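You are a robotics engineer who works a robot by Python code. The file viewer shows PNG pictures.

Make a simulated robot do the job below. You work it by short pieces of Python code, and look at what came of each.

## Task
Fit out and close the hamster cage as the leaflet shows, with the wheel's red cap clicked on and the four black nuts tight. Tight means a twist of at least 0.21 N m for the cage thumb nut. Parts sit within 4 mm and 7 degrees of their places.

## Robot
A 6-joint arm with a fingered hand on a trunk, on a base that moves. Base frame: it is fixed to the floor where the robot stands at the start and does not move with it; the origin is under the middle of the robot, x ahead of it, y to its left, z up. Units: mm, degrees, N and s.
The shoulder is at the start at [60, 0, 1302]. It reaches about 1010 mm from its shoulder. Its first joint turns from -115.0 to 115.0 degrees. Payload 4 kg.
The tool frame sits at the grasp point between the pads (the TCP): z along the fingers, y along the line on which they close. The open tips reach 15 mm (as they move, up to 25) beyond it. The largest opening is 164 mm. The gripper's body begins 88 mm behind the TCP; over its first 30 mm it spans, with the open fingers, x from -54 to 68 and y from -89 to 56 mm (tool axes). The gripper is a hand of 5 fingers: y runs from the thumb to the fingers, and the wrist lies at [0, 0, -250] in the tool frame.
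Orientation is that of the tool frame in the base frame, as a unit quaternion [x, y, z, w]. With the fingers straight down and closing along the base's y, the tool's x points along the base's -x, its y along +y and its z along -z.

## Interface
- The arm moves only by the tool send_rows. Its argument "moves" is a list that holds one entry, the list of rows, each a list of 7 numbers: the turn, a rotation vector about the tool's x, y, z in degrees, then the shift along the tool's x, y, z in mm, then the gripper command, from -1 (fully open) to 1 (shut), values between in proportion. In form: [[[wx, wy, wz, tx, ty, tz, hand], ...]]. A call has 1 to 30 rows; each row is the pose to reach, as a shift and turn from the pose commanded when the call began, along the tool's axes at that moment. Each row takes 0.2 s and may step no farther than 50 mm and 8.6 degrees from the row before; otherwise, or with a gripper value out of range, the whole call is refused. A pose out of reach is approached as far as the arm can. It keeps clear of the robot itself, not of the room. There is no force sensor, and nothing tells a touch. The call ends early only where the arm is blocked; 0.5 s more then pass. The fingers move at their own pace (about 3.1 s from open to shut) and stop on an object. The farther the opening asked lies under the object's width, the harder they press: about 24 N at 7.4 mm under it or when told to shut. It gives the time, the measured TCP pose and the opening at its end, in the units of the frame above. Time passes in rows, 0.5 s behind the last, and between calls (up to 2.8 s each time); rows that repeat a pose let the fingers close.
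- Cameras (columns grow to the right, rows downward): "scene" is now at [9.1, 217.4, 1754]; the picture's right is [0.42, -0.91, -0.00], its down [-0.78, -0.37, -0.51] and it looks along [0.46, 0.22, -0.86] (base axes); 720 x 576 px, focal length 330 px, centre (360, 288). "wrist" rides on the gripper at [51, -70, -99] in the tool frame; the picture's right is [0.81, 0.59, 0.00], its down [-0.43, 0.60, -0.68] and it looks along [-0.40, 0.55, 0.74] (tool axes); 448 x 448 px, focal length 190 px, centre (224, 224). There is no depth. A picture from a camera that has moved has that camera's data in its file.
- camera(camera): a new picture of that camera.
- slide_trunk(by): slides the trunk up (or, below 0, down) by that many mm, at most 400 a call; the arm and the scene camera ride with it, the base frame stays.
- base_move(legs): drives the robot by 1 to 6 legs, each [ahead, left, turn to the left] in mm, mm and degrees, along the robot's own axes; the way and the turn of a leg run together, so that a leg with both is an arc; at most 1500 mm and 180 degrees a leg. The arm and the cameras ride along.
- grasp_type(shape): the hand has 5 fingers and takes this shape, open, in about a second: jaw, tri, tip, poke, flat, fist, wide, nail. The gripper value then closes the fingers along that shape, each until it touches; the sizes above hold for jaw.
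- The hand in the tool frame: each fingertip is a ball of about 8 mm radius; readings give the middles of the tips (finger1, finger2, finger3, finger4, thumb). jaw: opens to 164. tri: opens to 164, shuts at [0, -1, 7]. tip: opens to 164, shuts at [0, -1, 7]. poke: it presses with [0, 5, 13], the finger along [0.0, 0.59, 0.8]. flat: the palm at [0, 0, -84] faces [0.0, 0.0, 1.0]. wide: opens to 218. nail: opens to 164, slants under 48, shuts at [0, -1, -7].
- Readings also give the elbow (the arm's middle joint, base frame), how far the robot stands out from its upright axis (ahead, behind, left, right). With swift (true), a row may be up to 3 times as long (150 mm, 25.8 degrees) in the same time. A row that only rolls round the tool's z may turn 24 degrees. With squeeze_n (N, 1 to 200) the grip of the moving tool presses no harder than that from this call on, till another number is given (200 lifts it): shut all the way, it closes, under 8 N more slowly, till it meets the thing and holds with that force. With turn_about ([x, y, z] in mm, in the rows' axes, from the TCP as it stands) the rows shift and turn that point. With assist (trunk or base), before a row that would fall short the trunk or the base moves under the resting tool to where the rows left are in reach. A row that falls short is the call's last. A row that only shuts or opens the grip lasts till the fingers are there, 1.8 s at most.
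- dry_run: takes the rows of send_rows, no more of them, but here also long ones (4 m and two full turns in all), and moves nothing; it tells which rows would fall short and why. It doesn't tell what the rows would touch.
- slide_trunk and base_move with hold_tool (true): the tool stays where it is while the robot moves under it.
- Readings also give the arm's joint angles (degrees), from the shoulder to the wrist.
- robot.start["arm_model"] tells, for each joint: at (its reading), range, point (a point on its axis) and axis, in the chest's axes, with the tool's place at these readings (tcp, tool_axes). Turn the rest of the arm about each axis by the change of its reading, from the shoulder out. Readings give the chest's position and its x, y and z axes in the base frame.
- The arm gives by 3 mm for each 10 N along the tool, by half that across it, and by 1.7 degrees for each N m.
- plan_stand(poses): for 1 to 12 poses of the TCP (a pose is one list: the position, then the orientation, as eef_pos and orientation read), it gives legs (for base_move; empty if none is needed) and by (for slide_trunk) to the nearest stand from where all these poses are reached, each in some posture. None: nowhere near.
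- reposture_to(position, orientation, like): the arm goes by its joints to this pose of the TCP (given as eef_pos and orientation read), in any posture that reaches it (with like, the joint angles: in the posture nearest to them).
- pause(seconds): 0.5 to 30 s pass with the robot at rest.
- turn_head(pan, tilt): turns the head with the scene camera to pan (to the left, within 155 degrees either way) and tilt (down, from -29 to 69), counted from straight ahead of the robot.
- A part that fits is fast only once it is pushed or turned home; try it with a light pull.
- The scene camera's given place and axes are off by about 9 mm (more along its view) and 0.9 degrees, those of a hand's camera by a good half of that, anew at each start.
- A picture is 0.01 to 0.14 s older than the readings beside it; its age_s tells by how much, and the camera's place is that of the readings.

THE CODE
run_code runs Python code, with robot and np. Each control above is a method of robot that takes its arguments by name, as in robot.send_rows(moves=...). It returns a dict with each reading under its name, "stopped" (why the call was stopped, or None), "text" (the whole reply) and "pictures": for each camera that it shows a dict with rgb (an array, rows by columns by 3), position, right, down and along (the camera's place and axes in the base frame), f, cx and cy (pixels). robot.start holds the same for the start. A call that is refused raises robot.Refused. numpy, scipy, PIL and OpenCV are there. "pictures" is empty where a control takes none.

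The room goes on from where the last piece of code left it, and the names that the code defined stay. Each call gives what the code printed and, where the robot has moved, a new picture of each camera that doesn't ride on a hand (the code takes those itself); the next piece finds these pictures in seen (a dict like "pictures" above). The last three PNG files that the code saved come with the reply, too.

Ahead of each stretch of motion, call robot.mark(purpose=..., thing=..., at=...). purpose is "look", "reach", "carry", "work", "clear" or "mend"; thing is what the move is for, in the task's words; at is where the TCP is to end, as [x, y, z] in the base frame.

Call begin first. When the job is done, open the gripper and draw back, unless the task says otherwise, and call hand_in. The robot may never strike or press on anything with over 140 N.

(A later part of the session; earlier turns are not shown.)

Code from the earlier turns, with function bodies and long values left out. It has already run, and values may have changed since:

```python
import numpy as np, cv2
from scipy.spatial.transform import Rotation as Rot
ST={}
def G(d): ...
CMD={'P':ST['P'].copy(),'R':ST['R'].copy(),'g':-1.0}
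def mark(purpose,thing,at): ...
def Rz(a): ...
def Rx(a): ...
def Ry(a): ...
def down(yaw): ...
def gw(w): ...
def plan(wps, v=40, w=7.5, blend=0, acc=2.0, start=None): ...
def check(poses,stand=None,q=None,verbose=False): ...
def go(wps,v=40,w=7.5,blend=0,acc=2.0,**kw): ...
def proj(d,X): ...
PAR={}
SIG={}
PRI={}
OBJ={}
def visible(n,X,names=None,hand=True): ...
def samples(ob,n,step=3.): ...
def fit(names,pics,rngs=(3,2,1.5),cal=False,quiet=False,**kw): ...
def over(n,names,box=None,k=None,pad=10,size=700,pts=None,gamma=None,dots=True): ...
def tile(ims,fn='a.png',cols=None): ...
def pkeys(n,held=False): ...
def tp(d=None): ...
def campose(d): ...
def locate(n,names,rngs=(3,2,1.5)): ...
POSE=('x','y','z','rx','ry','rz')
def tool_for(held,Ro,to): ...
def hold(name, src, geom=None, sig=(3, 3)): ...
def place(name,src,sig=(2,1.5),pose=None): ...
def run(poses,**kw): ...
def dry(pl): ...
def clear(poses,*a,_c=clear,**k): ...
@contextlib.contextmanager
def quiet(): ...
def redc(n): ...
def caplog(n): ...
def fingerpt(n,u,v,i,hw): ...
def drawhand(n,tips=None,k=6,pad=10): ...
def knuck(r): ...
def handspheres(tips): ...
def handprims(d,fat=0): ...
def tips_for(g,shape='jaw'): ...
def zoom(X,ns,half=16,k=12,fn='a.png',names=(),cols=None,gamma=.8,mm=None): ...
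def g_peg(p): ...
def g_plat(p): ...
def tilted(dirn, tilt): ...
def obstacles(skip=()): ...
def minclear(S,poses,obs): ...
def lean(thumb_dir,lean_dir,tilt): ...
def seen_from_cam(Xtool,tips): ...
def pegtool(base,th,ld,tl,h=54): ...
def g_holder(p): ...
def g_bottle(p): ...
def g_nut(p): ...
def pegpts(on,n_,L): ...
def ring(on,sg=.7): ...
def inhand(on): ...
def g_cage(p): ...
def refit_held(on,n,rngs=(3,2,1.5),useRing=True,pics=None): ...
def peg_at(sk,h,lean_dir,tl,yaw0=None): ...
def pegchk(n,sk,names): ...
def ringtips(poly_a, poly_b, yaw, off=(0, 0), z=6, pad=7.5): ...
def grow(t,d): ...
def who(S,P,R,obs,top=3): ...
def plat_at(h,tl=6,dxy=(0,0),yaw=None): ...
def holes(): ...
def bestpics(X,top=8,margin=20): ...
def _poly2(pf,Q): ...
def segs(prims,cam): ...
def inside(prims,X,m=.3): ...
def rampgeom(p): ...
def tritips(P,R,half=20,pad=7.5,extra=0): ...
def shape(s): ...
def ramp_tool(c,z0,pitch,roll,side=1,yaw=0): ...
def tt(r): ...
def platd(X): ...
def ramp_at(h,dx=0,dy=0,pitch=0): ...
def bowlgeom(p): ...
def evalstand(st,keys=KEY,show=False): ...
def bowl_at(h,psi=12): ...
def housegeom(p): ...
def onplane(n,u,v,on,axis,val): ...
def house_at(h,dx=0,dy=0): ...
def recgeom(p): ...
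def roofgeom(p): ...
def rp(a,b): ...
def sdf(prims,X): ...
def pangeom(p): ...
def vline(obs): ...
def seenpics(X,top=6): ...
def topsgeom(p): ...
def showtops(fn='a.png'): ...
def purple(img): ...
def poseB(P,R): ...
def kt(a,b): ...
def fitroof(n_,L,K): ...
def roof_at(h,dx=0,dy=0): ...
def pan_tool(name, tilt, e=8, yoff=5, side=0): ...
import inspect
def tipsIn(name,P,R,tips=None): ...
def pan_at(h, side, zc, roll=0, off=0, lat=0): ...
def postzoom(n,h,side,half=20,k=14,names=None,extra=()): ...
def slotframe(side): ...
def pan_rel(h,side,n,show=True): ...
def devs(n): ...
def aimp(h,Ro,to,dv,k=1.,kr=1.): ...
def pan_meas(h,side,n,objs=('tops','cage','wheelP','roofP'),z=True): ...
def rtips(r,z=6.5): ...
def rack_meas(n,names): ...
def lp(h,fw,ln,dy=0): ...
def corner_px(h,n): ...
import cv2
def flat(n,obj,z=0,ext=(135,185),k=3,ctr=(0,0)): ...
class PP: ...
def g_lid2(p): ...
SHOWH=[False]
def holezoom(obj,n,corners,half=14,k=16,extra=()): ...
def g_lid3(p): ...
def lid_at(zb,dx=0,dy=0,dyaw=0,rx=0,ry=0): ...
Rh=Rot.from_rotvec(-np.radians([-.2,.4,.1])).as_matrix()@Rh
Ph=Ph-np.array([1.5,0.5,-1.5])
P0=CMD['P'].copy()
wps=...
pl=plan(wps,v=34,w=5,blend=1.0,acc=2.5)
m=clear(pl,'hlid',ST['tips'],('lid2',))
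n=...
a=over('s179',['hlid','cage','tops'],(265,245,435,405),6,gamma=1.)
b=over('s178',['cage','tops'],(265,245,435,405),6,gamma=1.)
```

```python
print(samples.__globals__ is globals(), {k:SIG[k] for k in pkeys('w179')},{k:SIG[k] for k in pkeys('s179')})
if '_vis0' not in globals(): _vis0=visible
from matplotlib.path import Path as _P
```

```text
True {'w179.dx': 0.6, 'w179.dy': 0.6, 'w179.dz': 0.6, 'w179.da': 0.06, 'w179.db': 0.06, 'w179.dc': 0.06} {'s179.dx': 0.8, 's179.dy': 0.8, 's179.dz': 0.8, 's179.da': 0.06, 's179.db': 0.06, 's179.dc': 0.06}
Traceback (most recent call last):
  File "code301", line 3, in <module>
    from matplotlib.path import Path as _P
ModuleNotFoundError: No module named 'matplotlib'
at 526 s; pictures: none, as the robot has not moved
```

```python
POLY={}
def visible(n,X,names=None,hand=True):
    if isinstance(n,str) and n in POLY:
        v=_vis0(n,X,names,False);uv=proj(n,X)
        for pg in POLY[n]:
            pg=np.array(pg,np.float32);v&=np.array([cv2.pointPolygonTest(pg,(float(a),float(b)),False)<0 for a,b in uv])
        return v
    return _vis0(n,X,names,hand)
ARMPOLY=[[(320,200),(320,290),(326,318),(340,320),(362,318),(374,304),(372,280),(368,255),(420,190),(420,0),(330,0)],[(413,0),(413,270),(420,330),(417,400),(392,420),(285,430),(300,576),(720,576),(720,480),(535,430),(535,180),(570,150),(570,0)]]
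POLY['s179']=ARMPOLY
def lid_rel(n,show=True):
    Rc,tc=OBJ['cage'].pose();Rl,tl=OBJ['hlid'].pose(G('w%d'%n));o=[]
    for sx,sy in ((-1,1),(-1,-1),(1,1),(1,-1)):
        p=np.array([sx*106.4,sy*156.6,0]);X=tl+Rl@(p+[0,0,-4.2]);d=Rc.T@(X-tc)-p;o.append([d[0],d[1],X[2]])
    o=np.array(o);r=np.degrees(Rot.from_matrix(Rc.T@Rl).as_rotvec())
    if show: print('holes-studs FL',o[0],'FR',o[1],'BL',o[2],'BR',o[3],'| mean',o.mean(0),'rot',np.round(r,2))
    return o
def lid_meas(n,wr=True):
    w,s='w%d'%n,'s%d'%n
    fit(['hlid'],[w],(2,1.5,1.2),only=POSE,quiet=True)
    lid_rel(n)
    for k in ('dx','dy'): SIG[w+'.'+k]=2.
    SIG[w+'.dc']=.2;SIG[w+'.dz']=.8
    names=['hlid','cage','table','leaf']
    fit(names,[s],(2,1.5,1.2),pp=[s,w],frozen=names)
    print(w,[round(PAR[k],2) for k in pkeys(w)],s,[round(PAR[k],2) for k in pkeys(s)])
    return lid_rel(n)
o=lid_meas(179)
SHOWH[0]=True
a=over('s179',['hlid','cage','tops'],(265,245,435,405),7,gamma=1.);SHOWH[0]=False
b=over('w179',['leaf','rampP','S1P','cage'],(0,140,220,400),4.3,gamma=1.)
tile([a,b],'a.png',2)
```

```text
holes-studs FL [ -2.6  -0.8 962.4] FR [ -3.1  -0.8 961.4] BL [ -2.6  -1.1 962.8] BR [ -3.1  -1.1 961.7] | mean [ -2.8  -1.  962.1] rot [ 0.2 -0.1 -0.1]
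hlid     {'s179': (429, 0.07)}
cage     {'s179': (124, 0.2)}
table     {'s179': (104, 0.07)}
leaf     {}
w179 [np.float64(-0.61), np.float64(-0.48), np.float64(0.29), np.float64(-0.0), np.float64(-0.01), np.float64(0.03)] s179 [np.float64(0.56), np.float64(-0.08), np.float64(-0.4), np.float64(-0.03), np.float64(-0.01), np.float64(0.02)]
holes-studs FL [ -3.2  -1.3 962.7] FR [ -3.6  -1.3 961.6] BL [ -3.2  -1.6 963.1] BR [ -3.6  -1.6 962.1] | mean [ -3.4  -1.4 962.4] rot [ 0.2 -0.1 -0.1]
a.png [(1190, 1120), (946, 1118)]
at 526 s; pictures: none, as the robot has not moved
```

View /workdir/runs/start0/a.png

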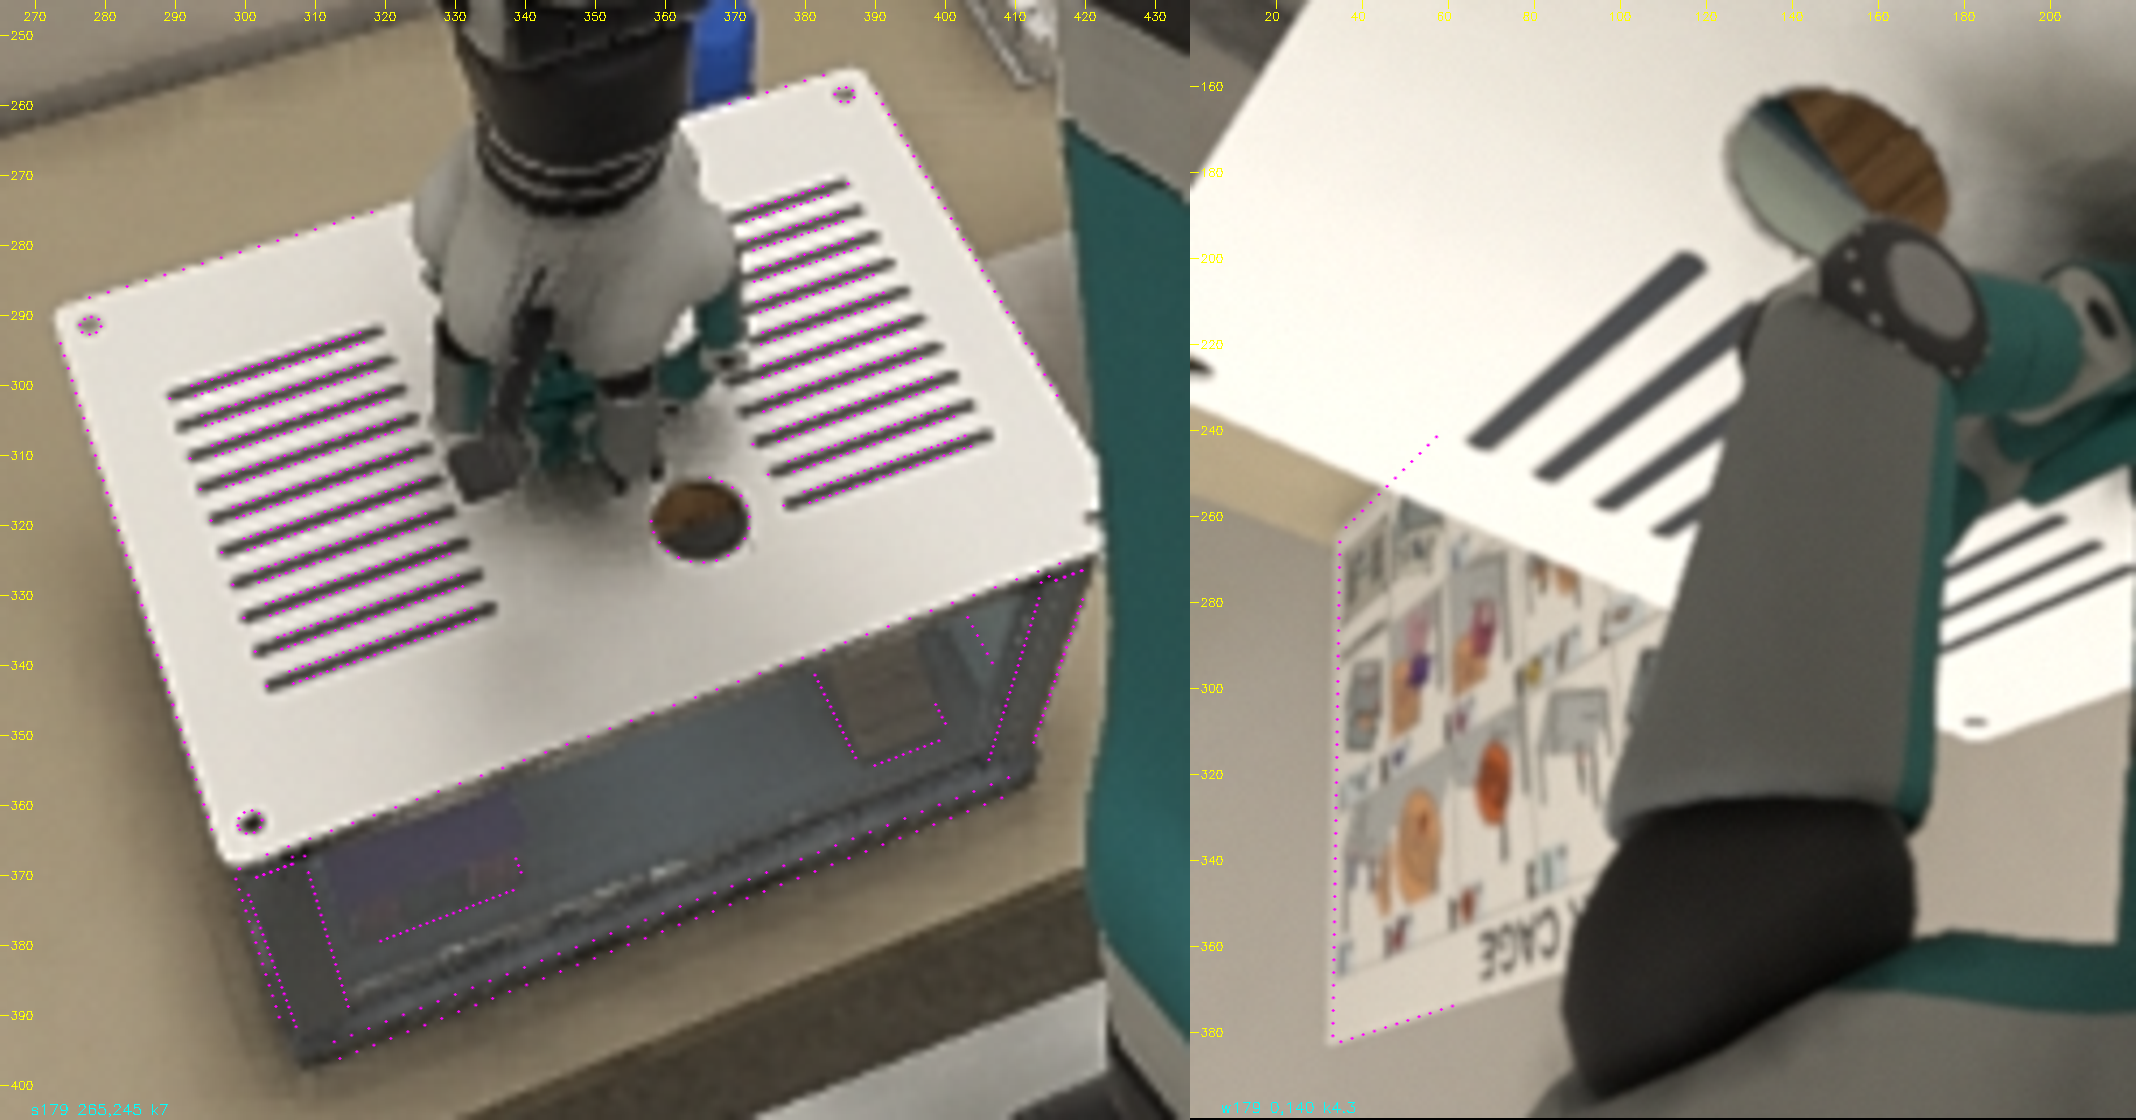

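```python
Rc,tc=OBJ['cage'].pose()
STUD={k:tc+Rc@np.array([sx*106.4,sy*156.6,186.4]) for k,(sx,sy) in dict(FL=(-1,1),FR=(-1,-1),BL=(1,1),BR=(1,-1)).items()};print(STUD)
ims=[]
for s,k in (('s174','FL'),('s174','BL'),('s178','FL'),('s178','FR'),('s178','BR'),('s175','FR'),('s176','FR'),('s176','BR')):
    POLY[s]=[]
    u=proj(s,STUD[k]);im=over(s,['tops'],(u[0]-8,u[1]-6,u[0]+8,u[1]+10),28,gamma=.9,pts=[STUD[k]]);ims.append(im);print(s,k,u)
    POLY.pop(s)
tile(ims,'b.png',4)
```

```text
{'FL': array([533.3,  79.7, 947.9]), 'FR': array([ 537.7, -233.4,  947.9]), 'BL': array([746.1,  82.8, 947.9]), 'BR': array([ 750.5, -230.4,  947.9])}
s174 FL [301.1 364.5]
s174 BL [278.6 294.8]
s178 FL [301.6 364.6]
s178 FR [419.5 321.3]
s178 BR [384.8 261.9]
s175 FR [419.4 321.3]
s176 FR [419.4 321. ]
s176 BR [384.7 261.7]
b.png [(448, 448), (448, 448), (448, 448), (448, 448), (448, 448), (448, 448), (448, 448), (448, 448)]
at 526 s; pictures: b.png
```

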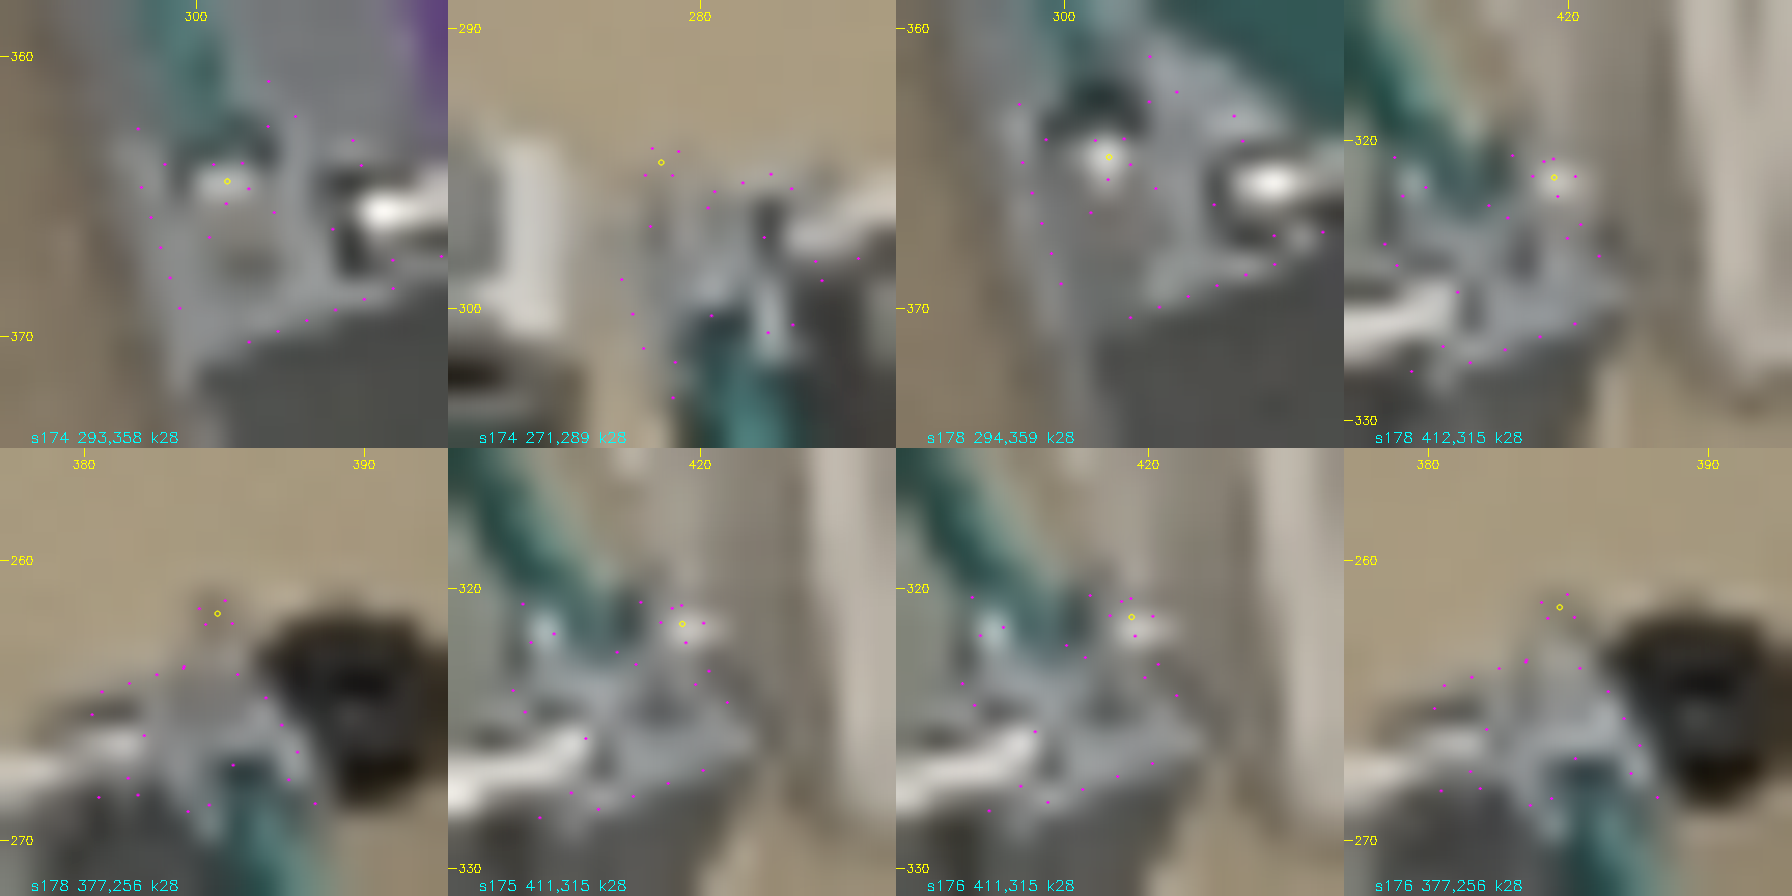

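```python
dv=devs(179);print(dv[0],np.degrees(dv[1]))
w1=aimp('hlid',*lid_at(950.5),dv,1,1)
print(CMD['P'],w1[0])
n=go([w1+(None,)],v=5,w=1,acc=1.5)
POLY['s%d'%n]=ARMPOLY
o=lid_meas(n)
```

```text
[-2.  -1.   1.9] [0.  0.1 0.1]
[637.9 -73.9 984. ] [641.4 -72.4 972.2]
pic 180 t 527.0 stopped None P [640.8 -71.2 973.2] err [-0.5  1.2  1. ] rot err [0.2 0.1 0.1] w 34.0 q [ -2.1  22.3   0.  129.4   0.3  26.5   0.9] chest [ 177.9  -85.5 1248.9]
holes-studs FL [  1.6   2.4 950.4] FR [  1.5   2.4 948.2] BL [  1.6   2.4 950.6] BR [  1.5   2.4 948.4] | mean [  1.6   2.4 949.4] rot [ 0.4 -0.1 -0. ]
hlid     {'s180': (419, 0.08)}
cage     {'s180': (127, 0.16)}
table     {'s180': (106, 0.08)}
leaf     {}
w180 [np.float64(-0.39), np.float64(-1.93), np.float64(0.49), np.float64(-0.0), np.float64(-0.02), np.float64(-0.05)] s180 [np.float64(0.69), np.float64(-0.09), np.float64(-0.36), np.float64(-0.03), np.float64(-0.0), np.float64(0.02)]
holes-studs FL [  1.3   0.6 950.8] FR [  1.    0.6 948.7] BL [  1.3   0.4 951.1] BR [  1.    0.4 949. ] | mean [  1.1   0.5 949.9] rot [ 0.4 -0.1 -0.1]
at 527 s; pictures: scene
```

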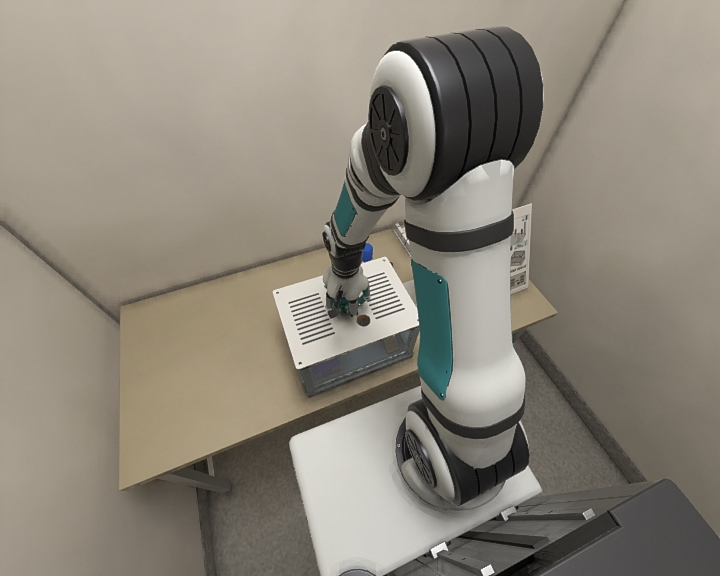

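```python
dv=devs(180);print(dv[0],np.degrees(dv[1]))
w0=aimp('hlid',*lid_at(949.3),dv,1,.7);w1=aimp('hlid',*lid_at(942.5),dv,1,.7)
print(CMD['P'],w1[0])
n=go([w0+(None,.5),w1+(None,)],v=2.5,w=1,acc=1)
POLY['s%d'%n]=ARMPOLY
o=lid_meas(n);inhand('hlid')
ims=holezoom('hlid','s%d'%n,((-1,1),(1,1),(1,-1)),half=8,k=28)+holezoom('hlid','w%d'%n,((1,-1),),half=12,k=18)+[over('w%d'%n,[],(0,205,40,245),11,gamma=1.3)]
tile(ims,'a.png',5)
```

```text
[-0.9 -0.8  1.5] [0.2 0.1 0. ]
[641.4 -72.4 972.2] [640.3 -72.7 964.8]
pic 181 t 528.2 stopped None P [640.3 -72.3 965.6] err [0.  0.4 0.8] rot err [0.  0.2 0.1] w 34.0 q [ -2.3  23.5   0.  129.2  -0.8  25.8   2.1] chest [ 178.1  -85.5 1248.9]
holes-studs FL [  0.5   0.8 942.2] FR [  1.4   0.8 942.1] BL [  0.5   1.4 941.5] BR [  1.4   1.4 941.4] | mean [  0.9   1.1 941.8] rot [0.  0.2 0.2]
hlid     {'s181': (420, 0.07)}
cage     {'s181': (121, 0.18)}
table     {'s181': (105, 0.07)}
leaf     {}
w181 [np.float64(-1.17), np.float64(-1.39), np.float64(0.43), np.float64(-0.0), np.float64(-0.01), np.float64(-0.08)] s181 [np.float64(0.41), np.float64(-0.36), np.float64(-0.28), np.float64(-0.02), np.float64(-0.01), np.float64(0.01)]
holes-studs FL [ -0.5  -0.5 942.6] FR [ -0.   -0.5 942.5] BL [ -0.5  -0.1 942. ] BR [ -0.   -0.1 941.9] | mean [ -0.3  -0.3 942.2] rot [0.  0.2 0.1]
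hlid world origin [641.7 -75.6 946.4] axis [ 0. -0.  1.] tilt from vertical 0.2 | in tool [-1.9  2.  19.6] axis [-0.  0. -1.] tilt 1.7
a.png [(448, 448), (448, 448), (448, 448), (432, 432), (440, 440)]
at 528 s; pictures: scene
```

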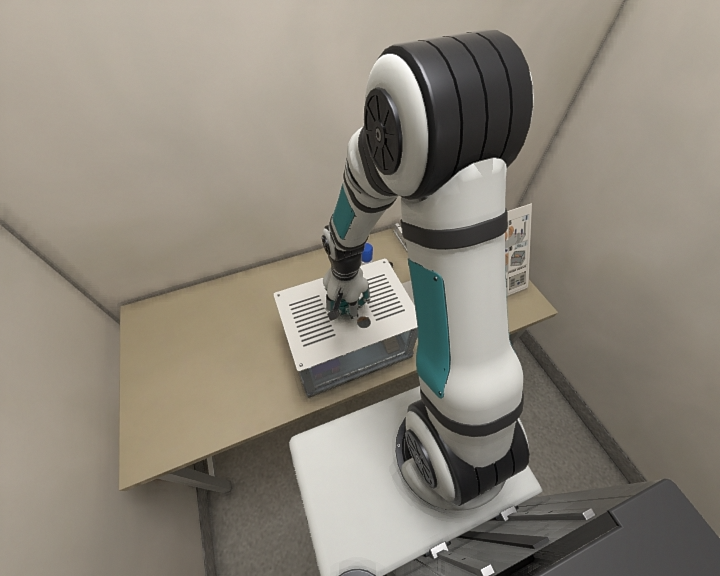

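```python
n=go([(CMD['P']+[0.1,0.1,-12.3],None,None)],v=4,acc=1.5)
POLY['s%d'%n]=ARMPOLY
o=lid_meas(n);inhand('hlid')
ims=holezoom('hlid','s%d'%n,((-1,1),(1,1),(1,-1)),half=8,k=24)+holezoom('hlid','w%d'%n,((1,-1),),half=12,k=16)+[over('w%d'%n,[],(0,205,40,245),9.6,gamma=1.3)]
tile(ims,'b.png',5)
```

```text
pic 182 t 529.4 stopped None P [640.8 -71.9 956.5] err [0.5 0.7 4. ] rot err [0. 0. 0.] w 33.7 q [ -2.3  25.    0.  128.9  -0.9  24.4   2.2] chest [ 175.1  -84.5 1248.7]
holes-studs FL [  0.6   1.3 933.1] FR [  1.6   1.3 933.1] BL [  0.6   2.  932.5] BR [  1.6   2.  932.5] | mean [  1.1   1.7 932.8] rot [0.  0.2 0.2]
hlid     {'s182': (418, 0.07)}
cage     {'s182': (120, 0.18)}
table     {'s182': (106, 0.06)}
leaf     {}
w182 [np.float64(-1.21), np.float64(-1.36), np.float64(0.39), np.float64(-0.0), np.float64(-0.01), np.float64(-0.08)] s182 [np.float64(0.59), np.float64(-0.25), np.float64(-0.47), np.float64(-0.02), np.float64(-0.01), np.float64(0.01)]
holes-studs FL [ -0.4   0.1 933.5] FR [  0.2   0.1 933.5] BL [ -0.4   0.5 932.9] BR [  0.2   0.5 932.9] | mean [ -0.1   0.3 933.2] rot [-0.   0.1  0.1]
hlid world origin [641.8 -75.  937.4] axis [0. 0. 1.] tilt from vertical 0.1 | in tool [-1.7  1.6 19.6] axis [-0.  0. -1.] tilt 1.9
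b.png [(384, 384), (384, 384), (384, 384), (384, 384), (384, 384)]
at 529 s; pictures: scene, b.png
```

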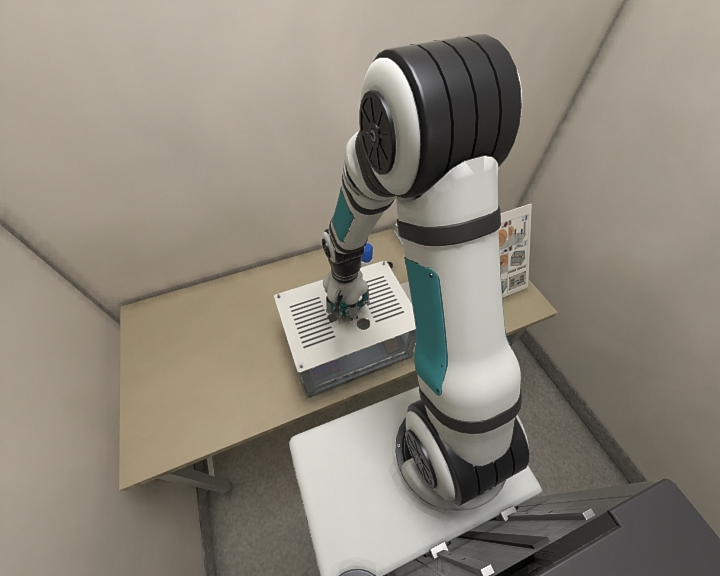

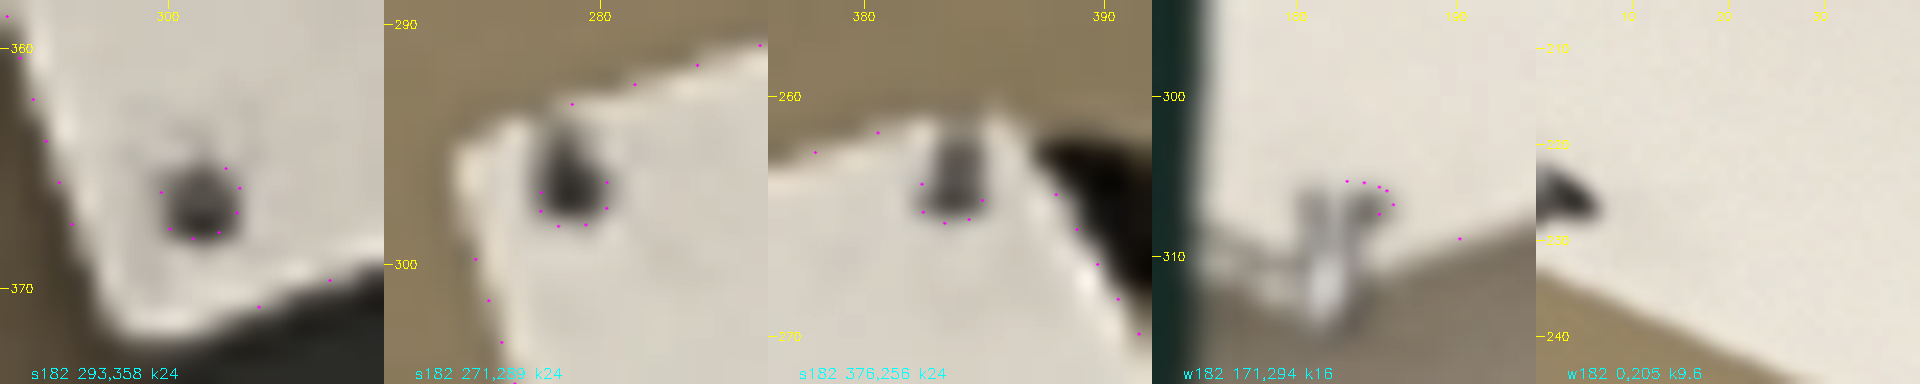

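```python
mark('clear','lid',CMD['P']+[0,0,50])
Pc=CMD['P']+[0,0,2.5]
n=run([(Pc,CMD['R'],gw(w_)) for w_ in (24,44,58)]+[(Pc+[0,0,1],CMD['R'],gw(78))]*2)
print(ST['tips'])
Rl,tl=lid_at(931.3);tl[2]=936.2
place('lidP','hlid',pose=(Rl,tl));OBJ['lidP'].pics=[n,999];OBJ['hlid'].pics=[177,n-1]
print({k:(round(float(PAR[v]),2),SIG[v]) for k,v in OBJ['lidP'].keys.items() if k in POSE})
POLY['s%d'%n]=ARMPOLY
locate(n,['lidP'])
a=over('w%d'%n,['lidP'],(0,0,448,400),2.5,gamma=1.);tile([a],'a.png')
```

```text
pic 183 t 531.8 stopped None P [640.5 -72.  956.1] err [0.1 0.6 0.1] rot err [0.  0.1 0. ] w 76.8 q [ -2.3  24.9   0.  129.   -0.9  24.5   2.2] chest [ 175.8  -84.6 1248.5]
[[ 44.  -15.2   7.1]
 [ 28.   38.4   7.3]
 [-27.8  38.4   7.3]
 [-45.4 -14.5   6.3]
 [  0.2 -47.6   6.6]]
{'x': (641.91, 2), 'y': (-75.34, 2), 'z': (936.2, 2), 'rx': (0.0, 1.5), 'ry': (0.0, 1.5), 'rz': (0.0, 1.5)}
w183 dp [-1.7 -1.3 -0.9  0.  -0.1 -0. ] sd [0.  0.1 0. ] {'lidP': (860, 0.25)} tool [638.8 -73.3 955.2]
a.png [(1120, 1000)]
at 532 s; pictures: scene, a.png
```

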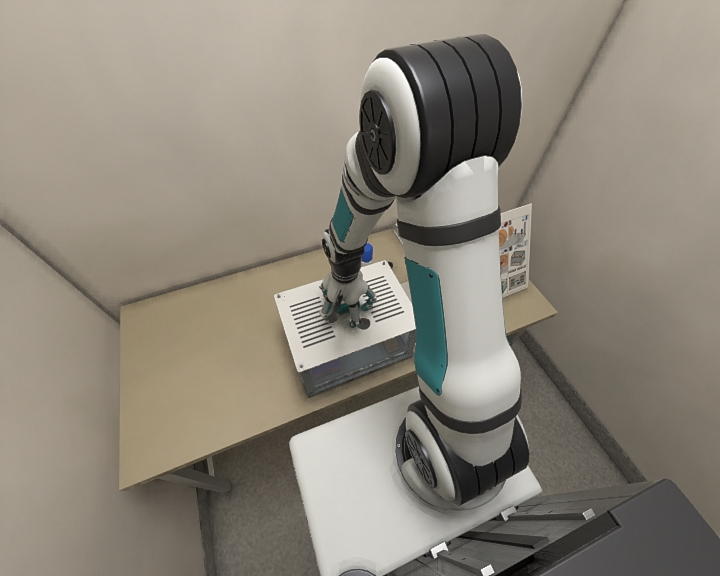

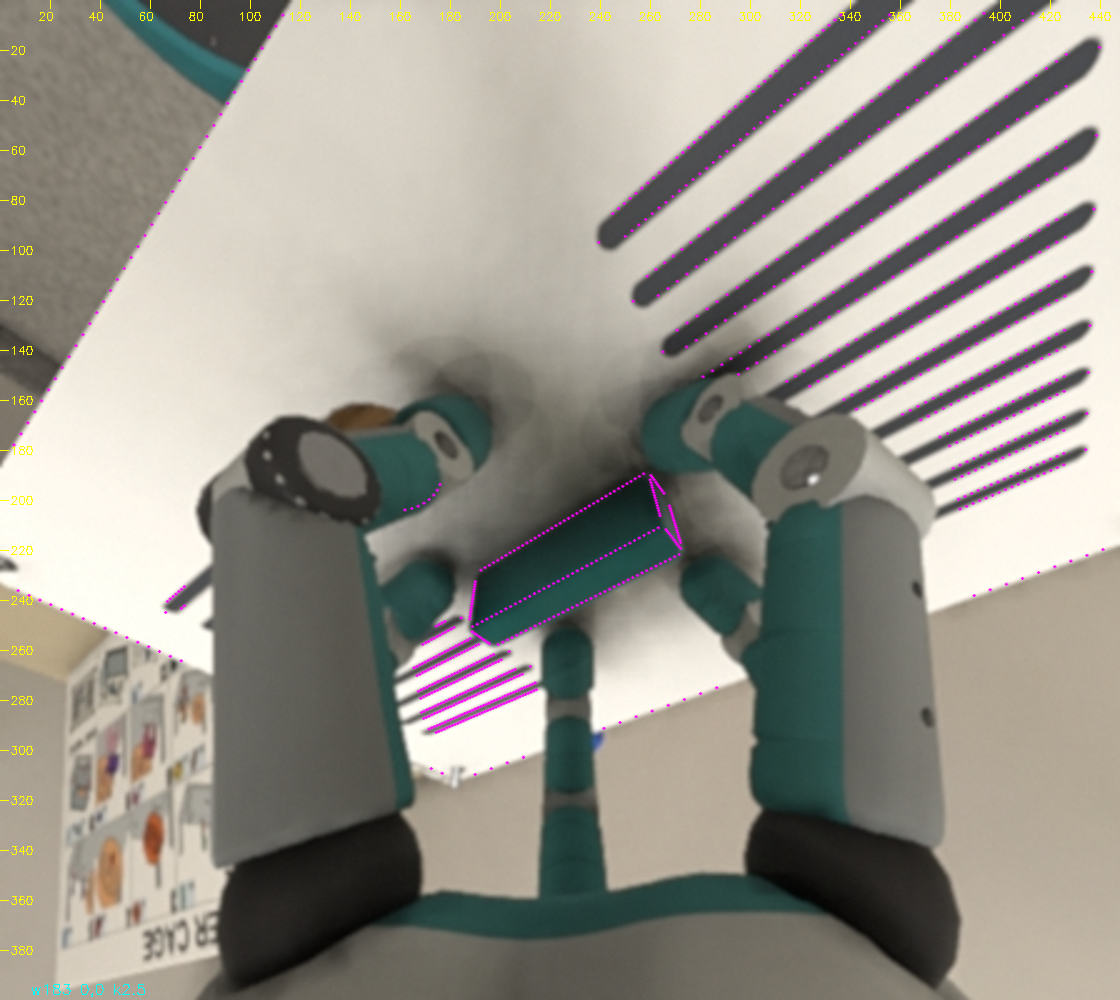

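```python
print([o[0] for o in obstacles()])
def rollpath(wps_psi):
    return [(P,None if ps is None else down(ps),g)+tuple(r) for P,ps,g,*r in wps_psi]
N0=OBJ['nut0'].pose()[1];print(N0)
P0=CMD['P'].copy()
Ph=np.array([N0[0],N0[1],792.])+np.array([.5,.5,0])
wps=[(P0+[0,0,34],None,None,.5)]+rollpath([([690,-45,1005],45,gw(60)),([770,5,1005],110,gw(46)),([826,38,985],160,None),([827,41,930],175,None),(Ph+[1,0,25],175,None,.9),(Ph,175,None,.5)])
pl=plan(wps,v=40,w=8.2,blend=.8);check(pl)
m=clear(pl,None,rtips(31),())
Pg=np.array([N0[0],N0[1],755.]);print(who(handspheres(rtips(31)),Pg,down(175),obstacles(),6))
dry(pl[:30])
```

```text
['table', 'cage', 'leaf', 'lid', 'wall', 'stand', 'wheelP', 'rack', 'capP', 'holder', 'bottle', 'nut0', 'nut1', 'nut2', 'nut3', 'peg1P', 'peg2P', 'platP', 'rampP', 'bowlP', 'hrec', 'houseP', 'roofP', 'tops', 'S2P', 'S1P', 'L2P', 'L1P', 'lidP']
[823.5  40.4 740.1]
30 rows; max err 0.0 qmin [ -12.2   20.8   78.1   -0.9   25.2 -163. ] qmax [ -2.1  67.  128.9   0.   48.1   2.1] max step 7.78109811730593 end [ -12.2   67.    78.1   -0.    34.9 -162.9]
clear: lidP/f1 -3.3@0, lidP/f4 -3.1@0, lidP/k2 3.6@24.5, lidP/f2 4.6@24.5, lidP/th 9.1@0, lidP/palm 9.4@27.5, lidP/f3 10.8@0, lidP/k3 11.1@24.5, L1P/k2 12.2@29, L1P/f2 13.2@29, cage/k3 14.6@29, cage/f3 15.6@29, L1P/palm 19.7@29, L1P/k3 19.9@29
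[(('table', 0), 0.4), (('table', 1), 0.4), (('table', 2), 0.4), (('table', 3), 0.4), (('table', 4), 0.4), (('nut0', 2), 11.0)]
dry: ['every row is in reach']
at 532 s; pictures: scene
```

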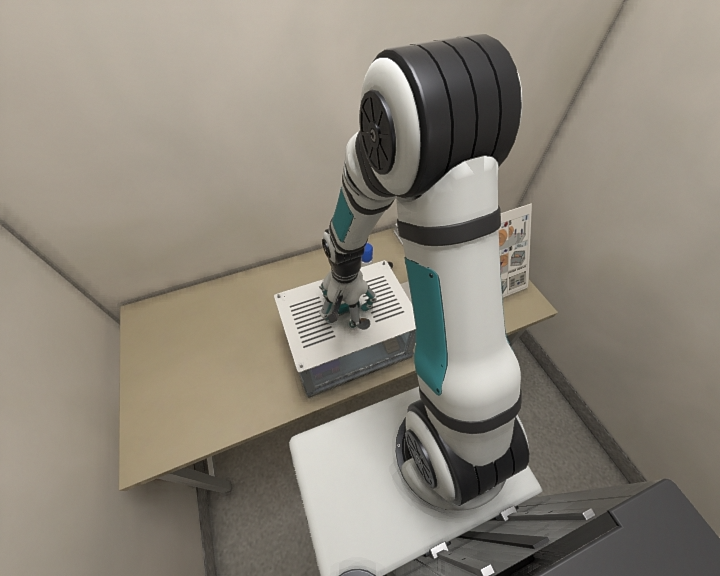

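```python
OBJ['lid'].pics=[0,0]
wps=[(P0+[0,0,36],None,None,.5)]+rollpath([([690,-45,1005],45,gw(60)),([775,5,1005],110,gw(46)),([834,38,985],162,None),([837,41,930],175,None),([834,41,855],175,None),(Ph+[2,0,22],175,None,.9),(Ph,175,None,.5)])
pl=plan(wps,v=40,w=8.3,blend=.8);check(pl)
m=clear(pl[3:],None,rtips(31),());clear(pl[:4],None,ST['tips'],())
if m>6 and dry(pl[:30]):
    mark('reach','first black nut',[N0[0],N0[1],755])
    n=run(pl)
    locate(n,['cage','nut0'])
    a=over('w%d'%n,['nut0','cage','nut1'],(0,0,448,400),2.5,gamma=.8);tile([a],'a.png')
```

```text
29 rows; max err 0.0 qmin [ -12.2   20.6   78.1   -0.9   25.2 -163.2] qmax [ -2.1  67.  128.9   0.   48.9   2.1] max step 8.082593548867578 end [ -12.2   67.    78.1   -0.    34.9 -162.9]
clear: lidP/palm 10.4@23.5, L1P/k2 12.2@25, L1P/f2 13.2@25, lidP/k2 13.5@21, lidP/f2 14.5@21, cage/k3 14.6@25, cage/f3 15.6@25, lidP/f1 19.1@0, lidP/f4 19.2@0, L1P/palm 19.7@25, L1P/k3 19.9@25, cage/palm 20.1@25, lidP/k3 20.5@21, L1P/f3 20.9@25
clear: lidP/f4 6.1@0, lidP/th 8.7@0, lidP/f1 8.9@0, lidP/f2 10.5@0, lidP/f3 10.8@0
dry: ['every row is in reach']
pic 184 t 537.9 stopped None P [824.9  41.4 792.8] err [0.9 0.5 0.8] rot err [-0.1 -0.1 -0. ] w 46.7 q [ -12.4   66.2    0.    79.1    0.1   34.4 -162.8] chest [ 178.8  -85.4 1248.6]
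w184 dp [-1.   0.6  0.7  0.   0.  -0. ] sd [0.2 0.2 0.3] {'cage': (72, 0.23), 'nut0': (33, 0.29)} tool [823.9  42.1 793.5]
a.png [(1120, 1000)]
at 538 s; pictures: scene, a.png
```

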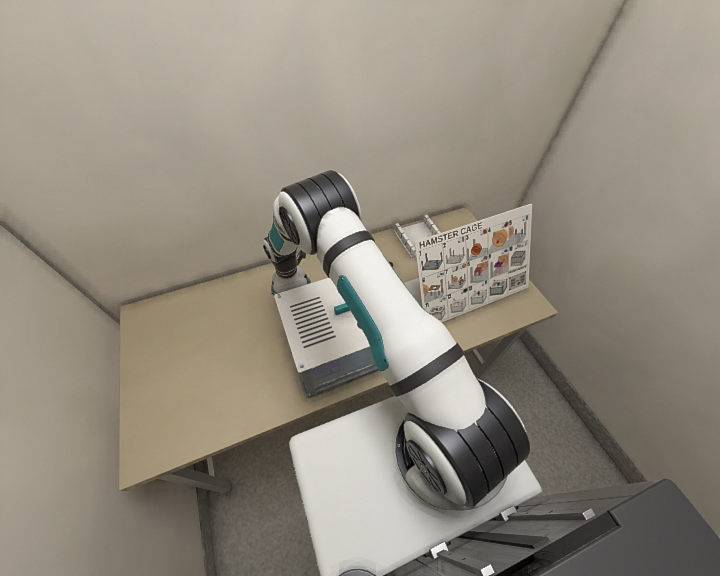

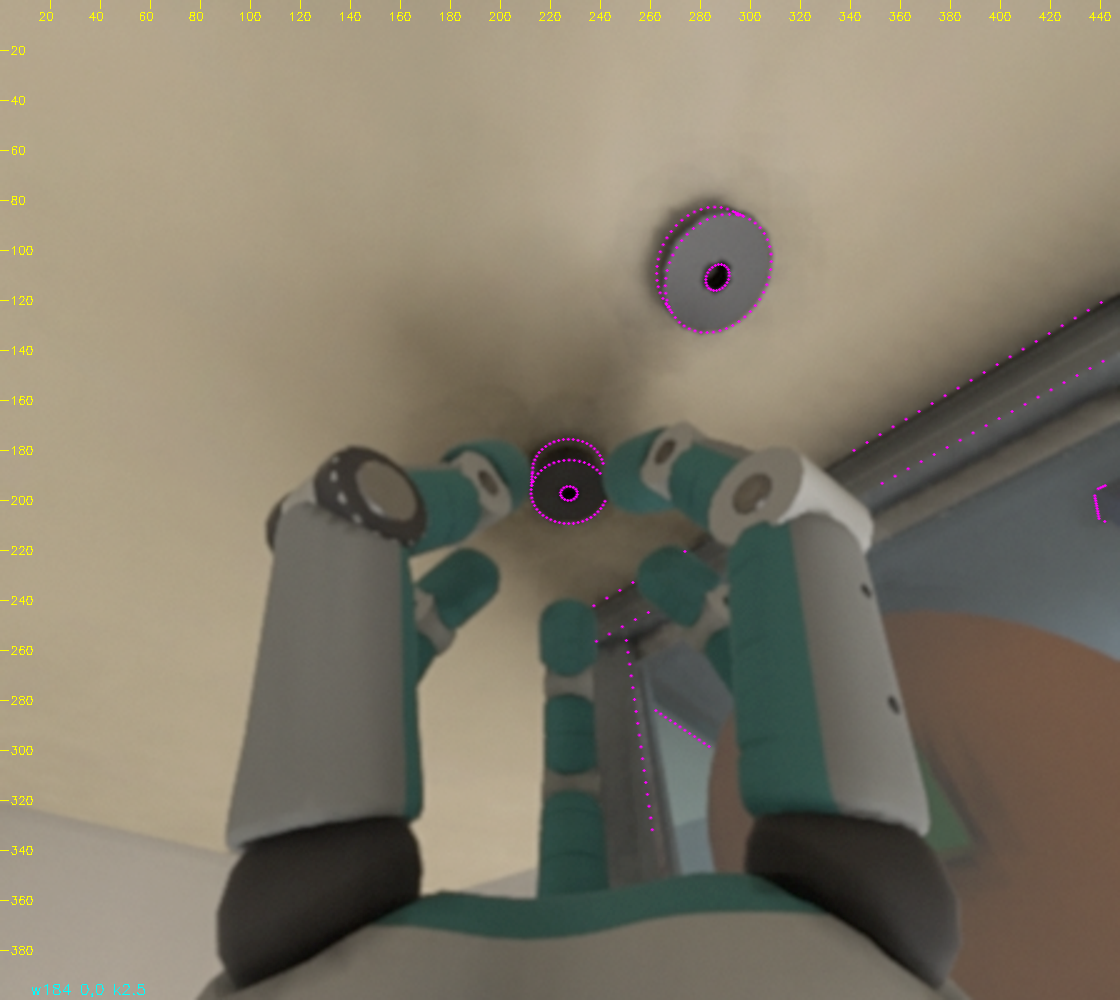

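```python
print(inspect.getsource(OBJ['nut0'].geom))
fit(['nut0','nut1','cage'],['w184','w173','w171'],(2,1.5,1.2),pp=['w184'],frozen=['cage'])
N0=OBJ['nut0'].pose()[1];dv=devs(184);print(N0,dv[0],np.degrees(dv[1]))
Pg=np.array([N0[0],N0[1],756.]);Pc=Pg-np.array([dv[0][0],dv[0][1],0.3])
n=go([(Pc+[0,0,18],None,gw(44)),(Pc,None,gw(42))],v=12,blend=.5)
locate(n,['nut0','nut1','cage']);Pa,Ra=tp('w%d'%n);print(Pa-Pg);print(tipsIn('nut0',Pa,Ra))
a=over('w%d'%n,['nut0','nut1'],(140,90,340,290),5,gamma=.7);tile([a],'a.png')
```

```text
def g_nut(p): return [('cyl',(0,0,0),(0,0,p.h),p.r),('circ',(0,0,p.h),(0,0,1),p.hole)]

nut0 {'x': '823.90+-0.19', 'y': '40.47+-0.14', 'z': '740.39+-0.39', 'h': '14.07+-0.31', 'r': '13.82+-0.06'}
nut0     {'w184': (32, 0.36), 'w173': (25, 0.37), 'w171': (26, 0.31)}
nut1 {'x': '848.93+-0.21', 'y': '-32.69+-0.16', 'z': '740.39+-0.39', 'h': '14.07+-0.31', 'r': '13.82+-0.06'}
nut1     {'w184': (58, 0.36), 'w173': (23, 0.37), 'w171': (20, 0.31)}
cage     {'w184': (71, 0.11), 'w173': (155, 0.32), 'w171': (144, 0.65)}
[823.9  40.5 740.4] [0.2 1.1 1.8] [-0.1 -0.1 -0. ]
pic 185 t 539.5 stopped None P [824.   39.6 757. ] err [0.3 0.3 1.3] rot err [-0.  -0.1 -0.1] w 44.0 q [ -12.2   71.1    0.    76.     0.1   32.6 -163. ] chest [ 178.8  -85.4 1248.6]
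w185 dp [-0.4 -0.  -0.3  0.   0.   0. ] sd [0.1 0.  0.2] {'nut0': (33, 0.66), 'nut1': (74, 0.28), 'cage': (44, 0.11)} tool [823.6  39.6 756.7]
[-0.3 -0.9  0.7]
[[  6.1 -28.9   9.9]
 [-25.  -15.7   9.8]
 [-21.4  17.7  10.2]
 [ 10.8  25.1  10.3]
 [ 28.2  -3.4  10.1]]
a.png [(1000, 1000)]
at 540 s; pictures: scene, a.png
```

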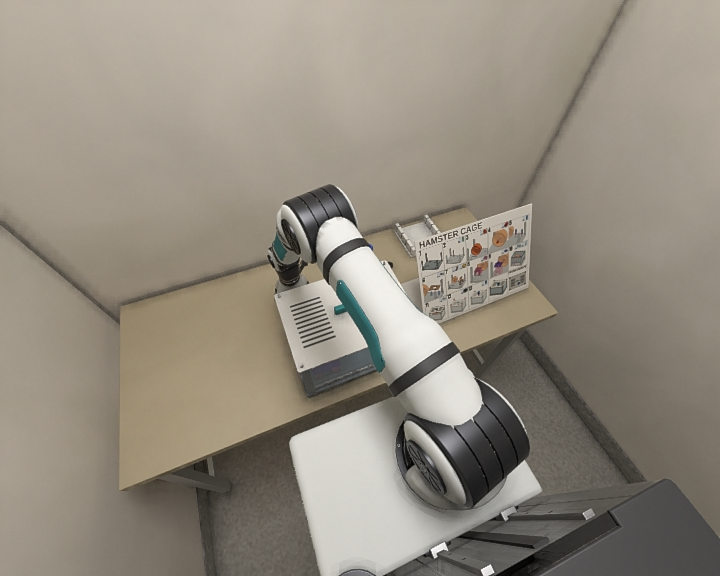

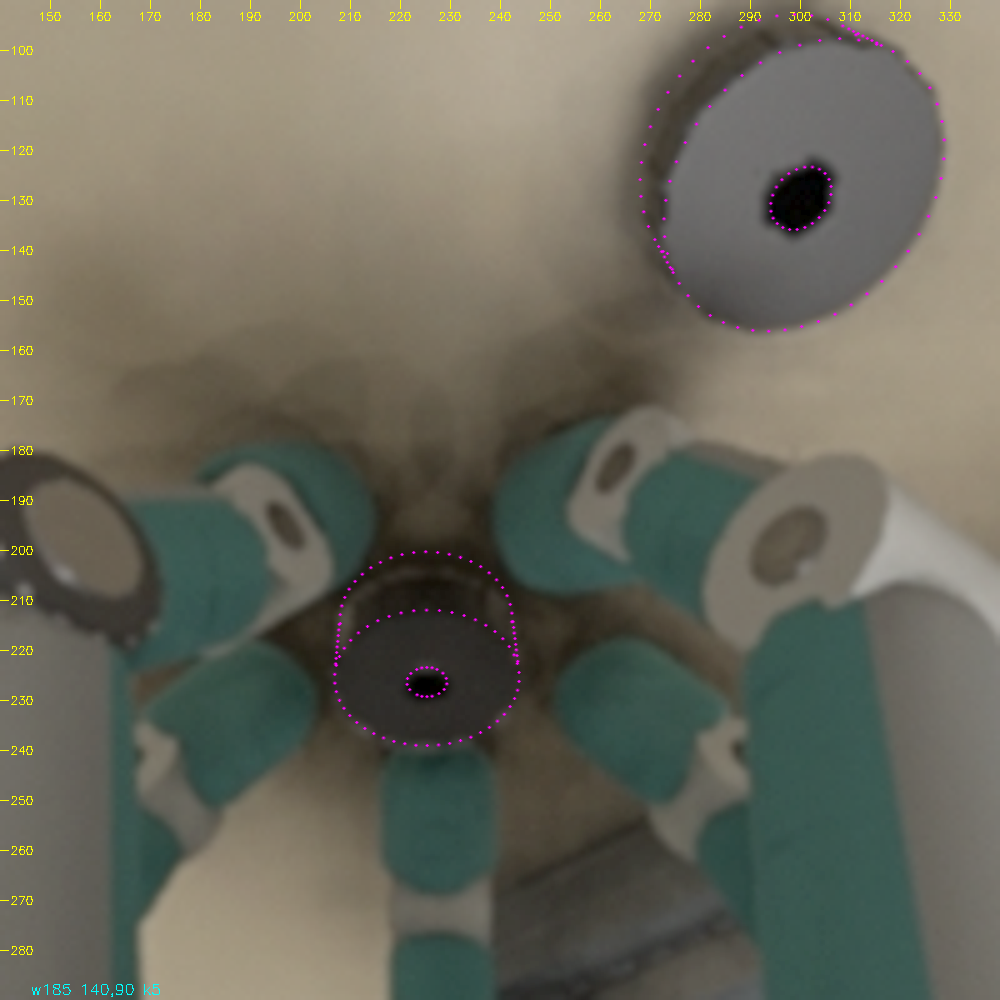

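```python
Pc=CMD['P']+[0.2,0.6,-1.6];Rc=CMD['R']
n=run([(Pc,Rc,gw(w_)) for w_ in (36,31,27,23,18)],squeeze_n=14)
print(ST['tips'],np.hypot(*ST['tips'][:,:2].T))
locate(n,['nut1','cage']);Pa,Ra=tp('w%d'%n);print(tipsIn('nut0',Pa,Ra))
a=over('w%d'%n,['nut0'],(170,160,290,280),7,gamma=.6);b=over('w176',[],(40,280,90,330),16.8,gamma=.6,dots=False);tile([a,b],'a.png',2)
```

```text
pic 186 t 541.0 stopped None P [824.   40.1 755.1] err [0.2 0.1 1. ] rot err [-0.1 -0.2 -0.1] w 36.6 q [ -12.2   71.3    0.    75.9    0.1   32.5 -163. ] chest [ 178.8  -85.4 1248.6]
[[ 18.3  -5.4   3.3]
 [ 10.7  14.5   3.7]
 [-10.   15.4   3.1]
 [-19.   -6.4   4.4]
 [ -0.3 -21.7   4. ]] [19.1 18.  18.4 20.  21.7]
w186 dp [-1.  -0.3 -0.7  0.   0.   0. ] sd [0.1 0.  0.2] {'nut1': (81, 0.39), 'cage': (49, 0.19)} tool [823.   39.8 754.4]
[[  2.9 -19.4  10.8]
 [-16.3 -10.1  10.3]
 [-15.3  10.6  10.9]
 [  7.2  17.6   9.6]
 [ 20.8  -2.3  10.1]]
a.png [(840, 840), (840, 840)]
at 541 s; pictures: scene, a.png
```

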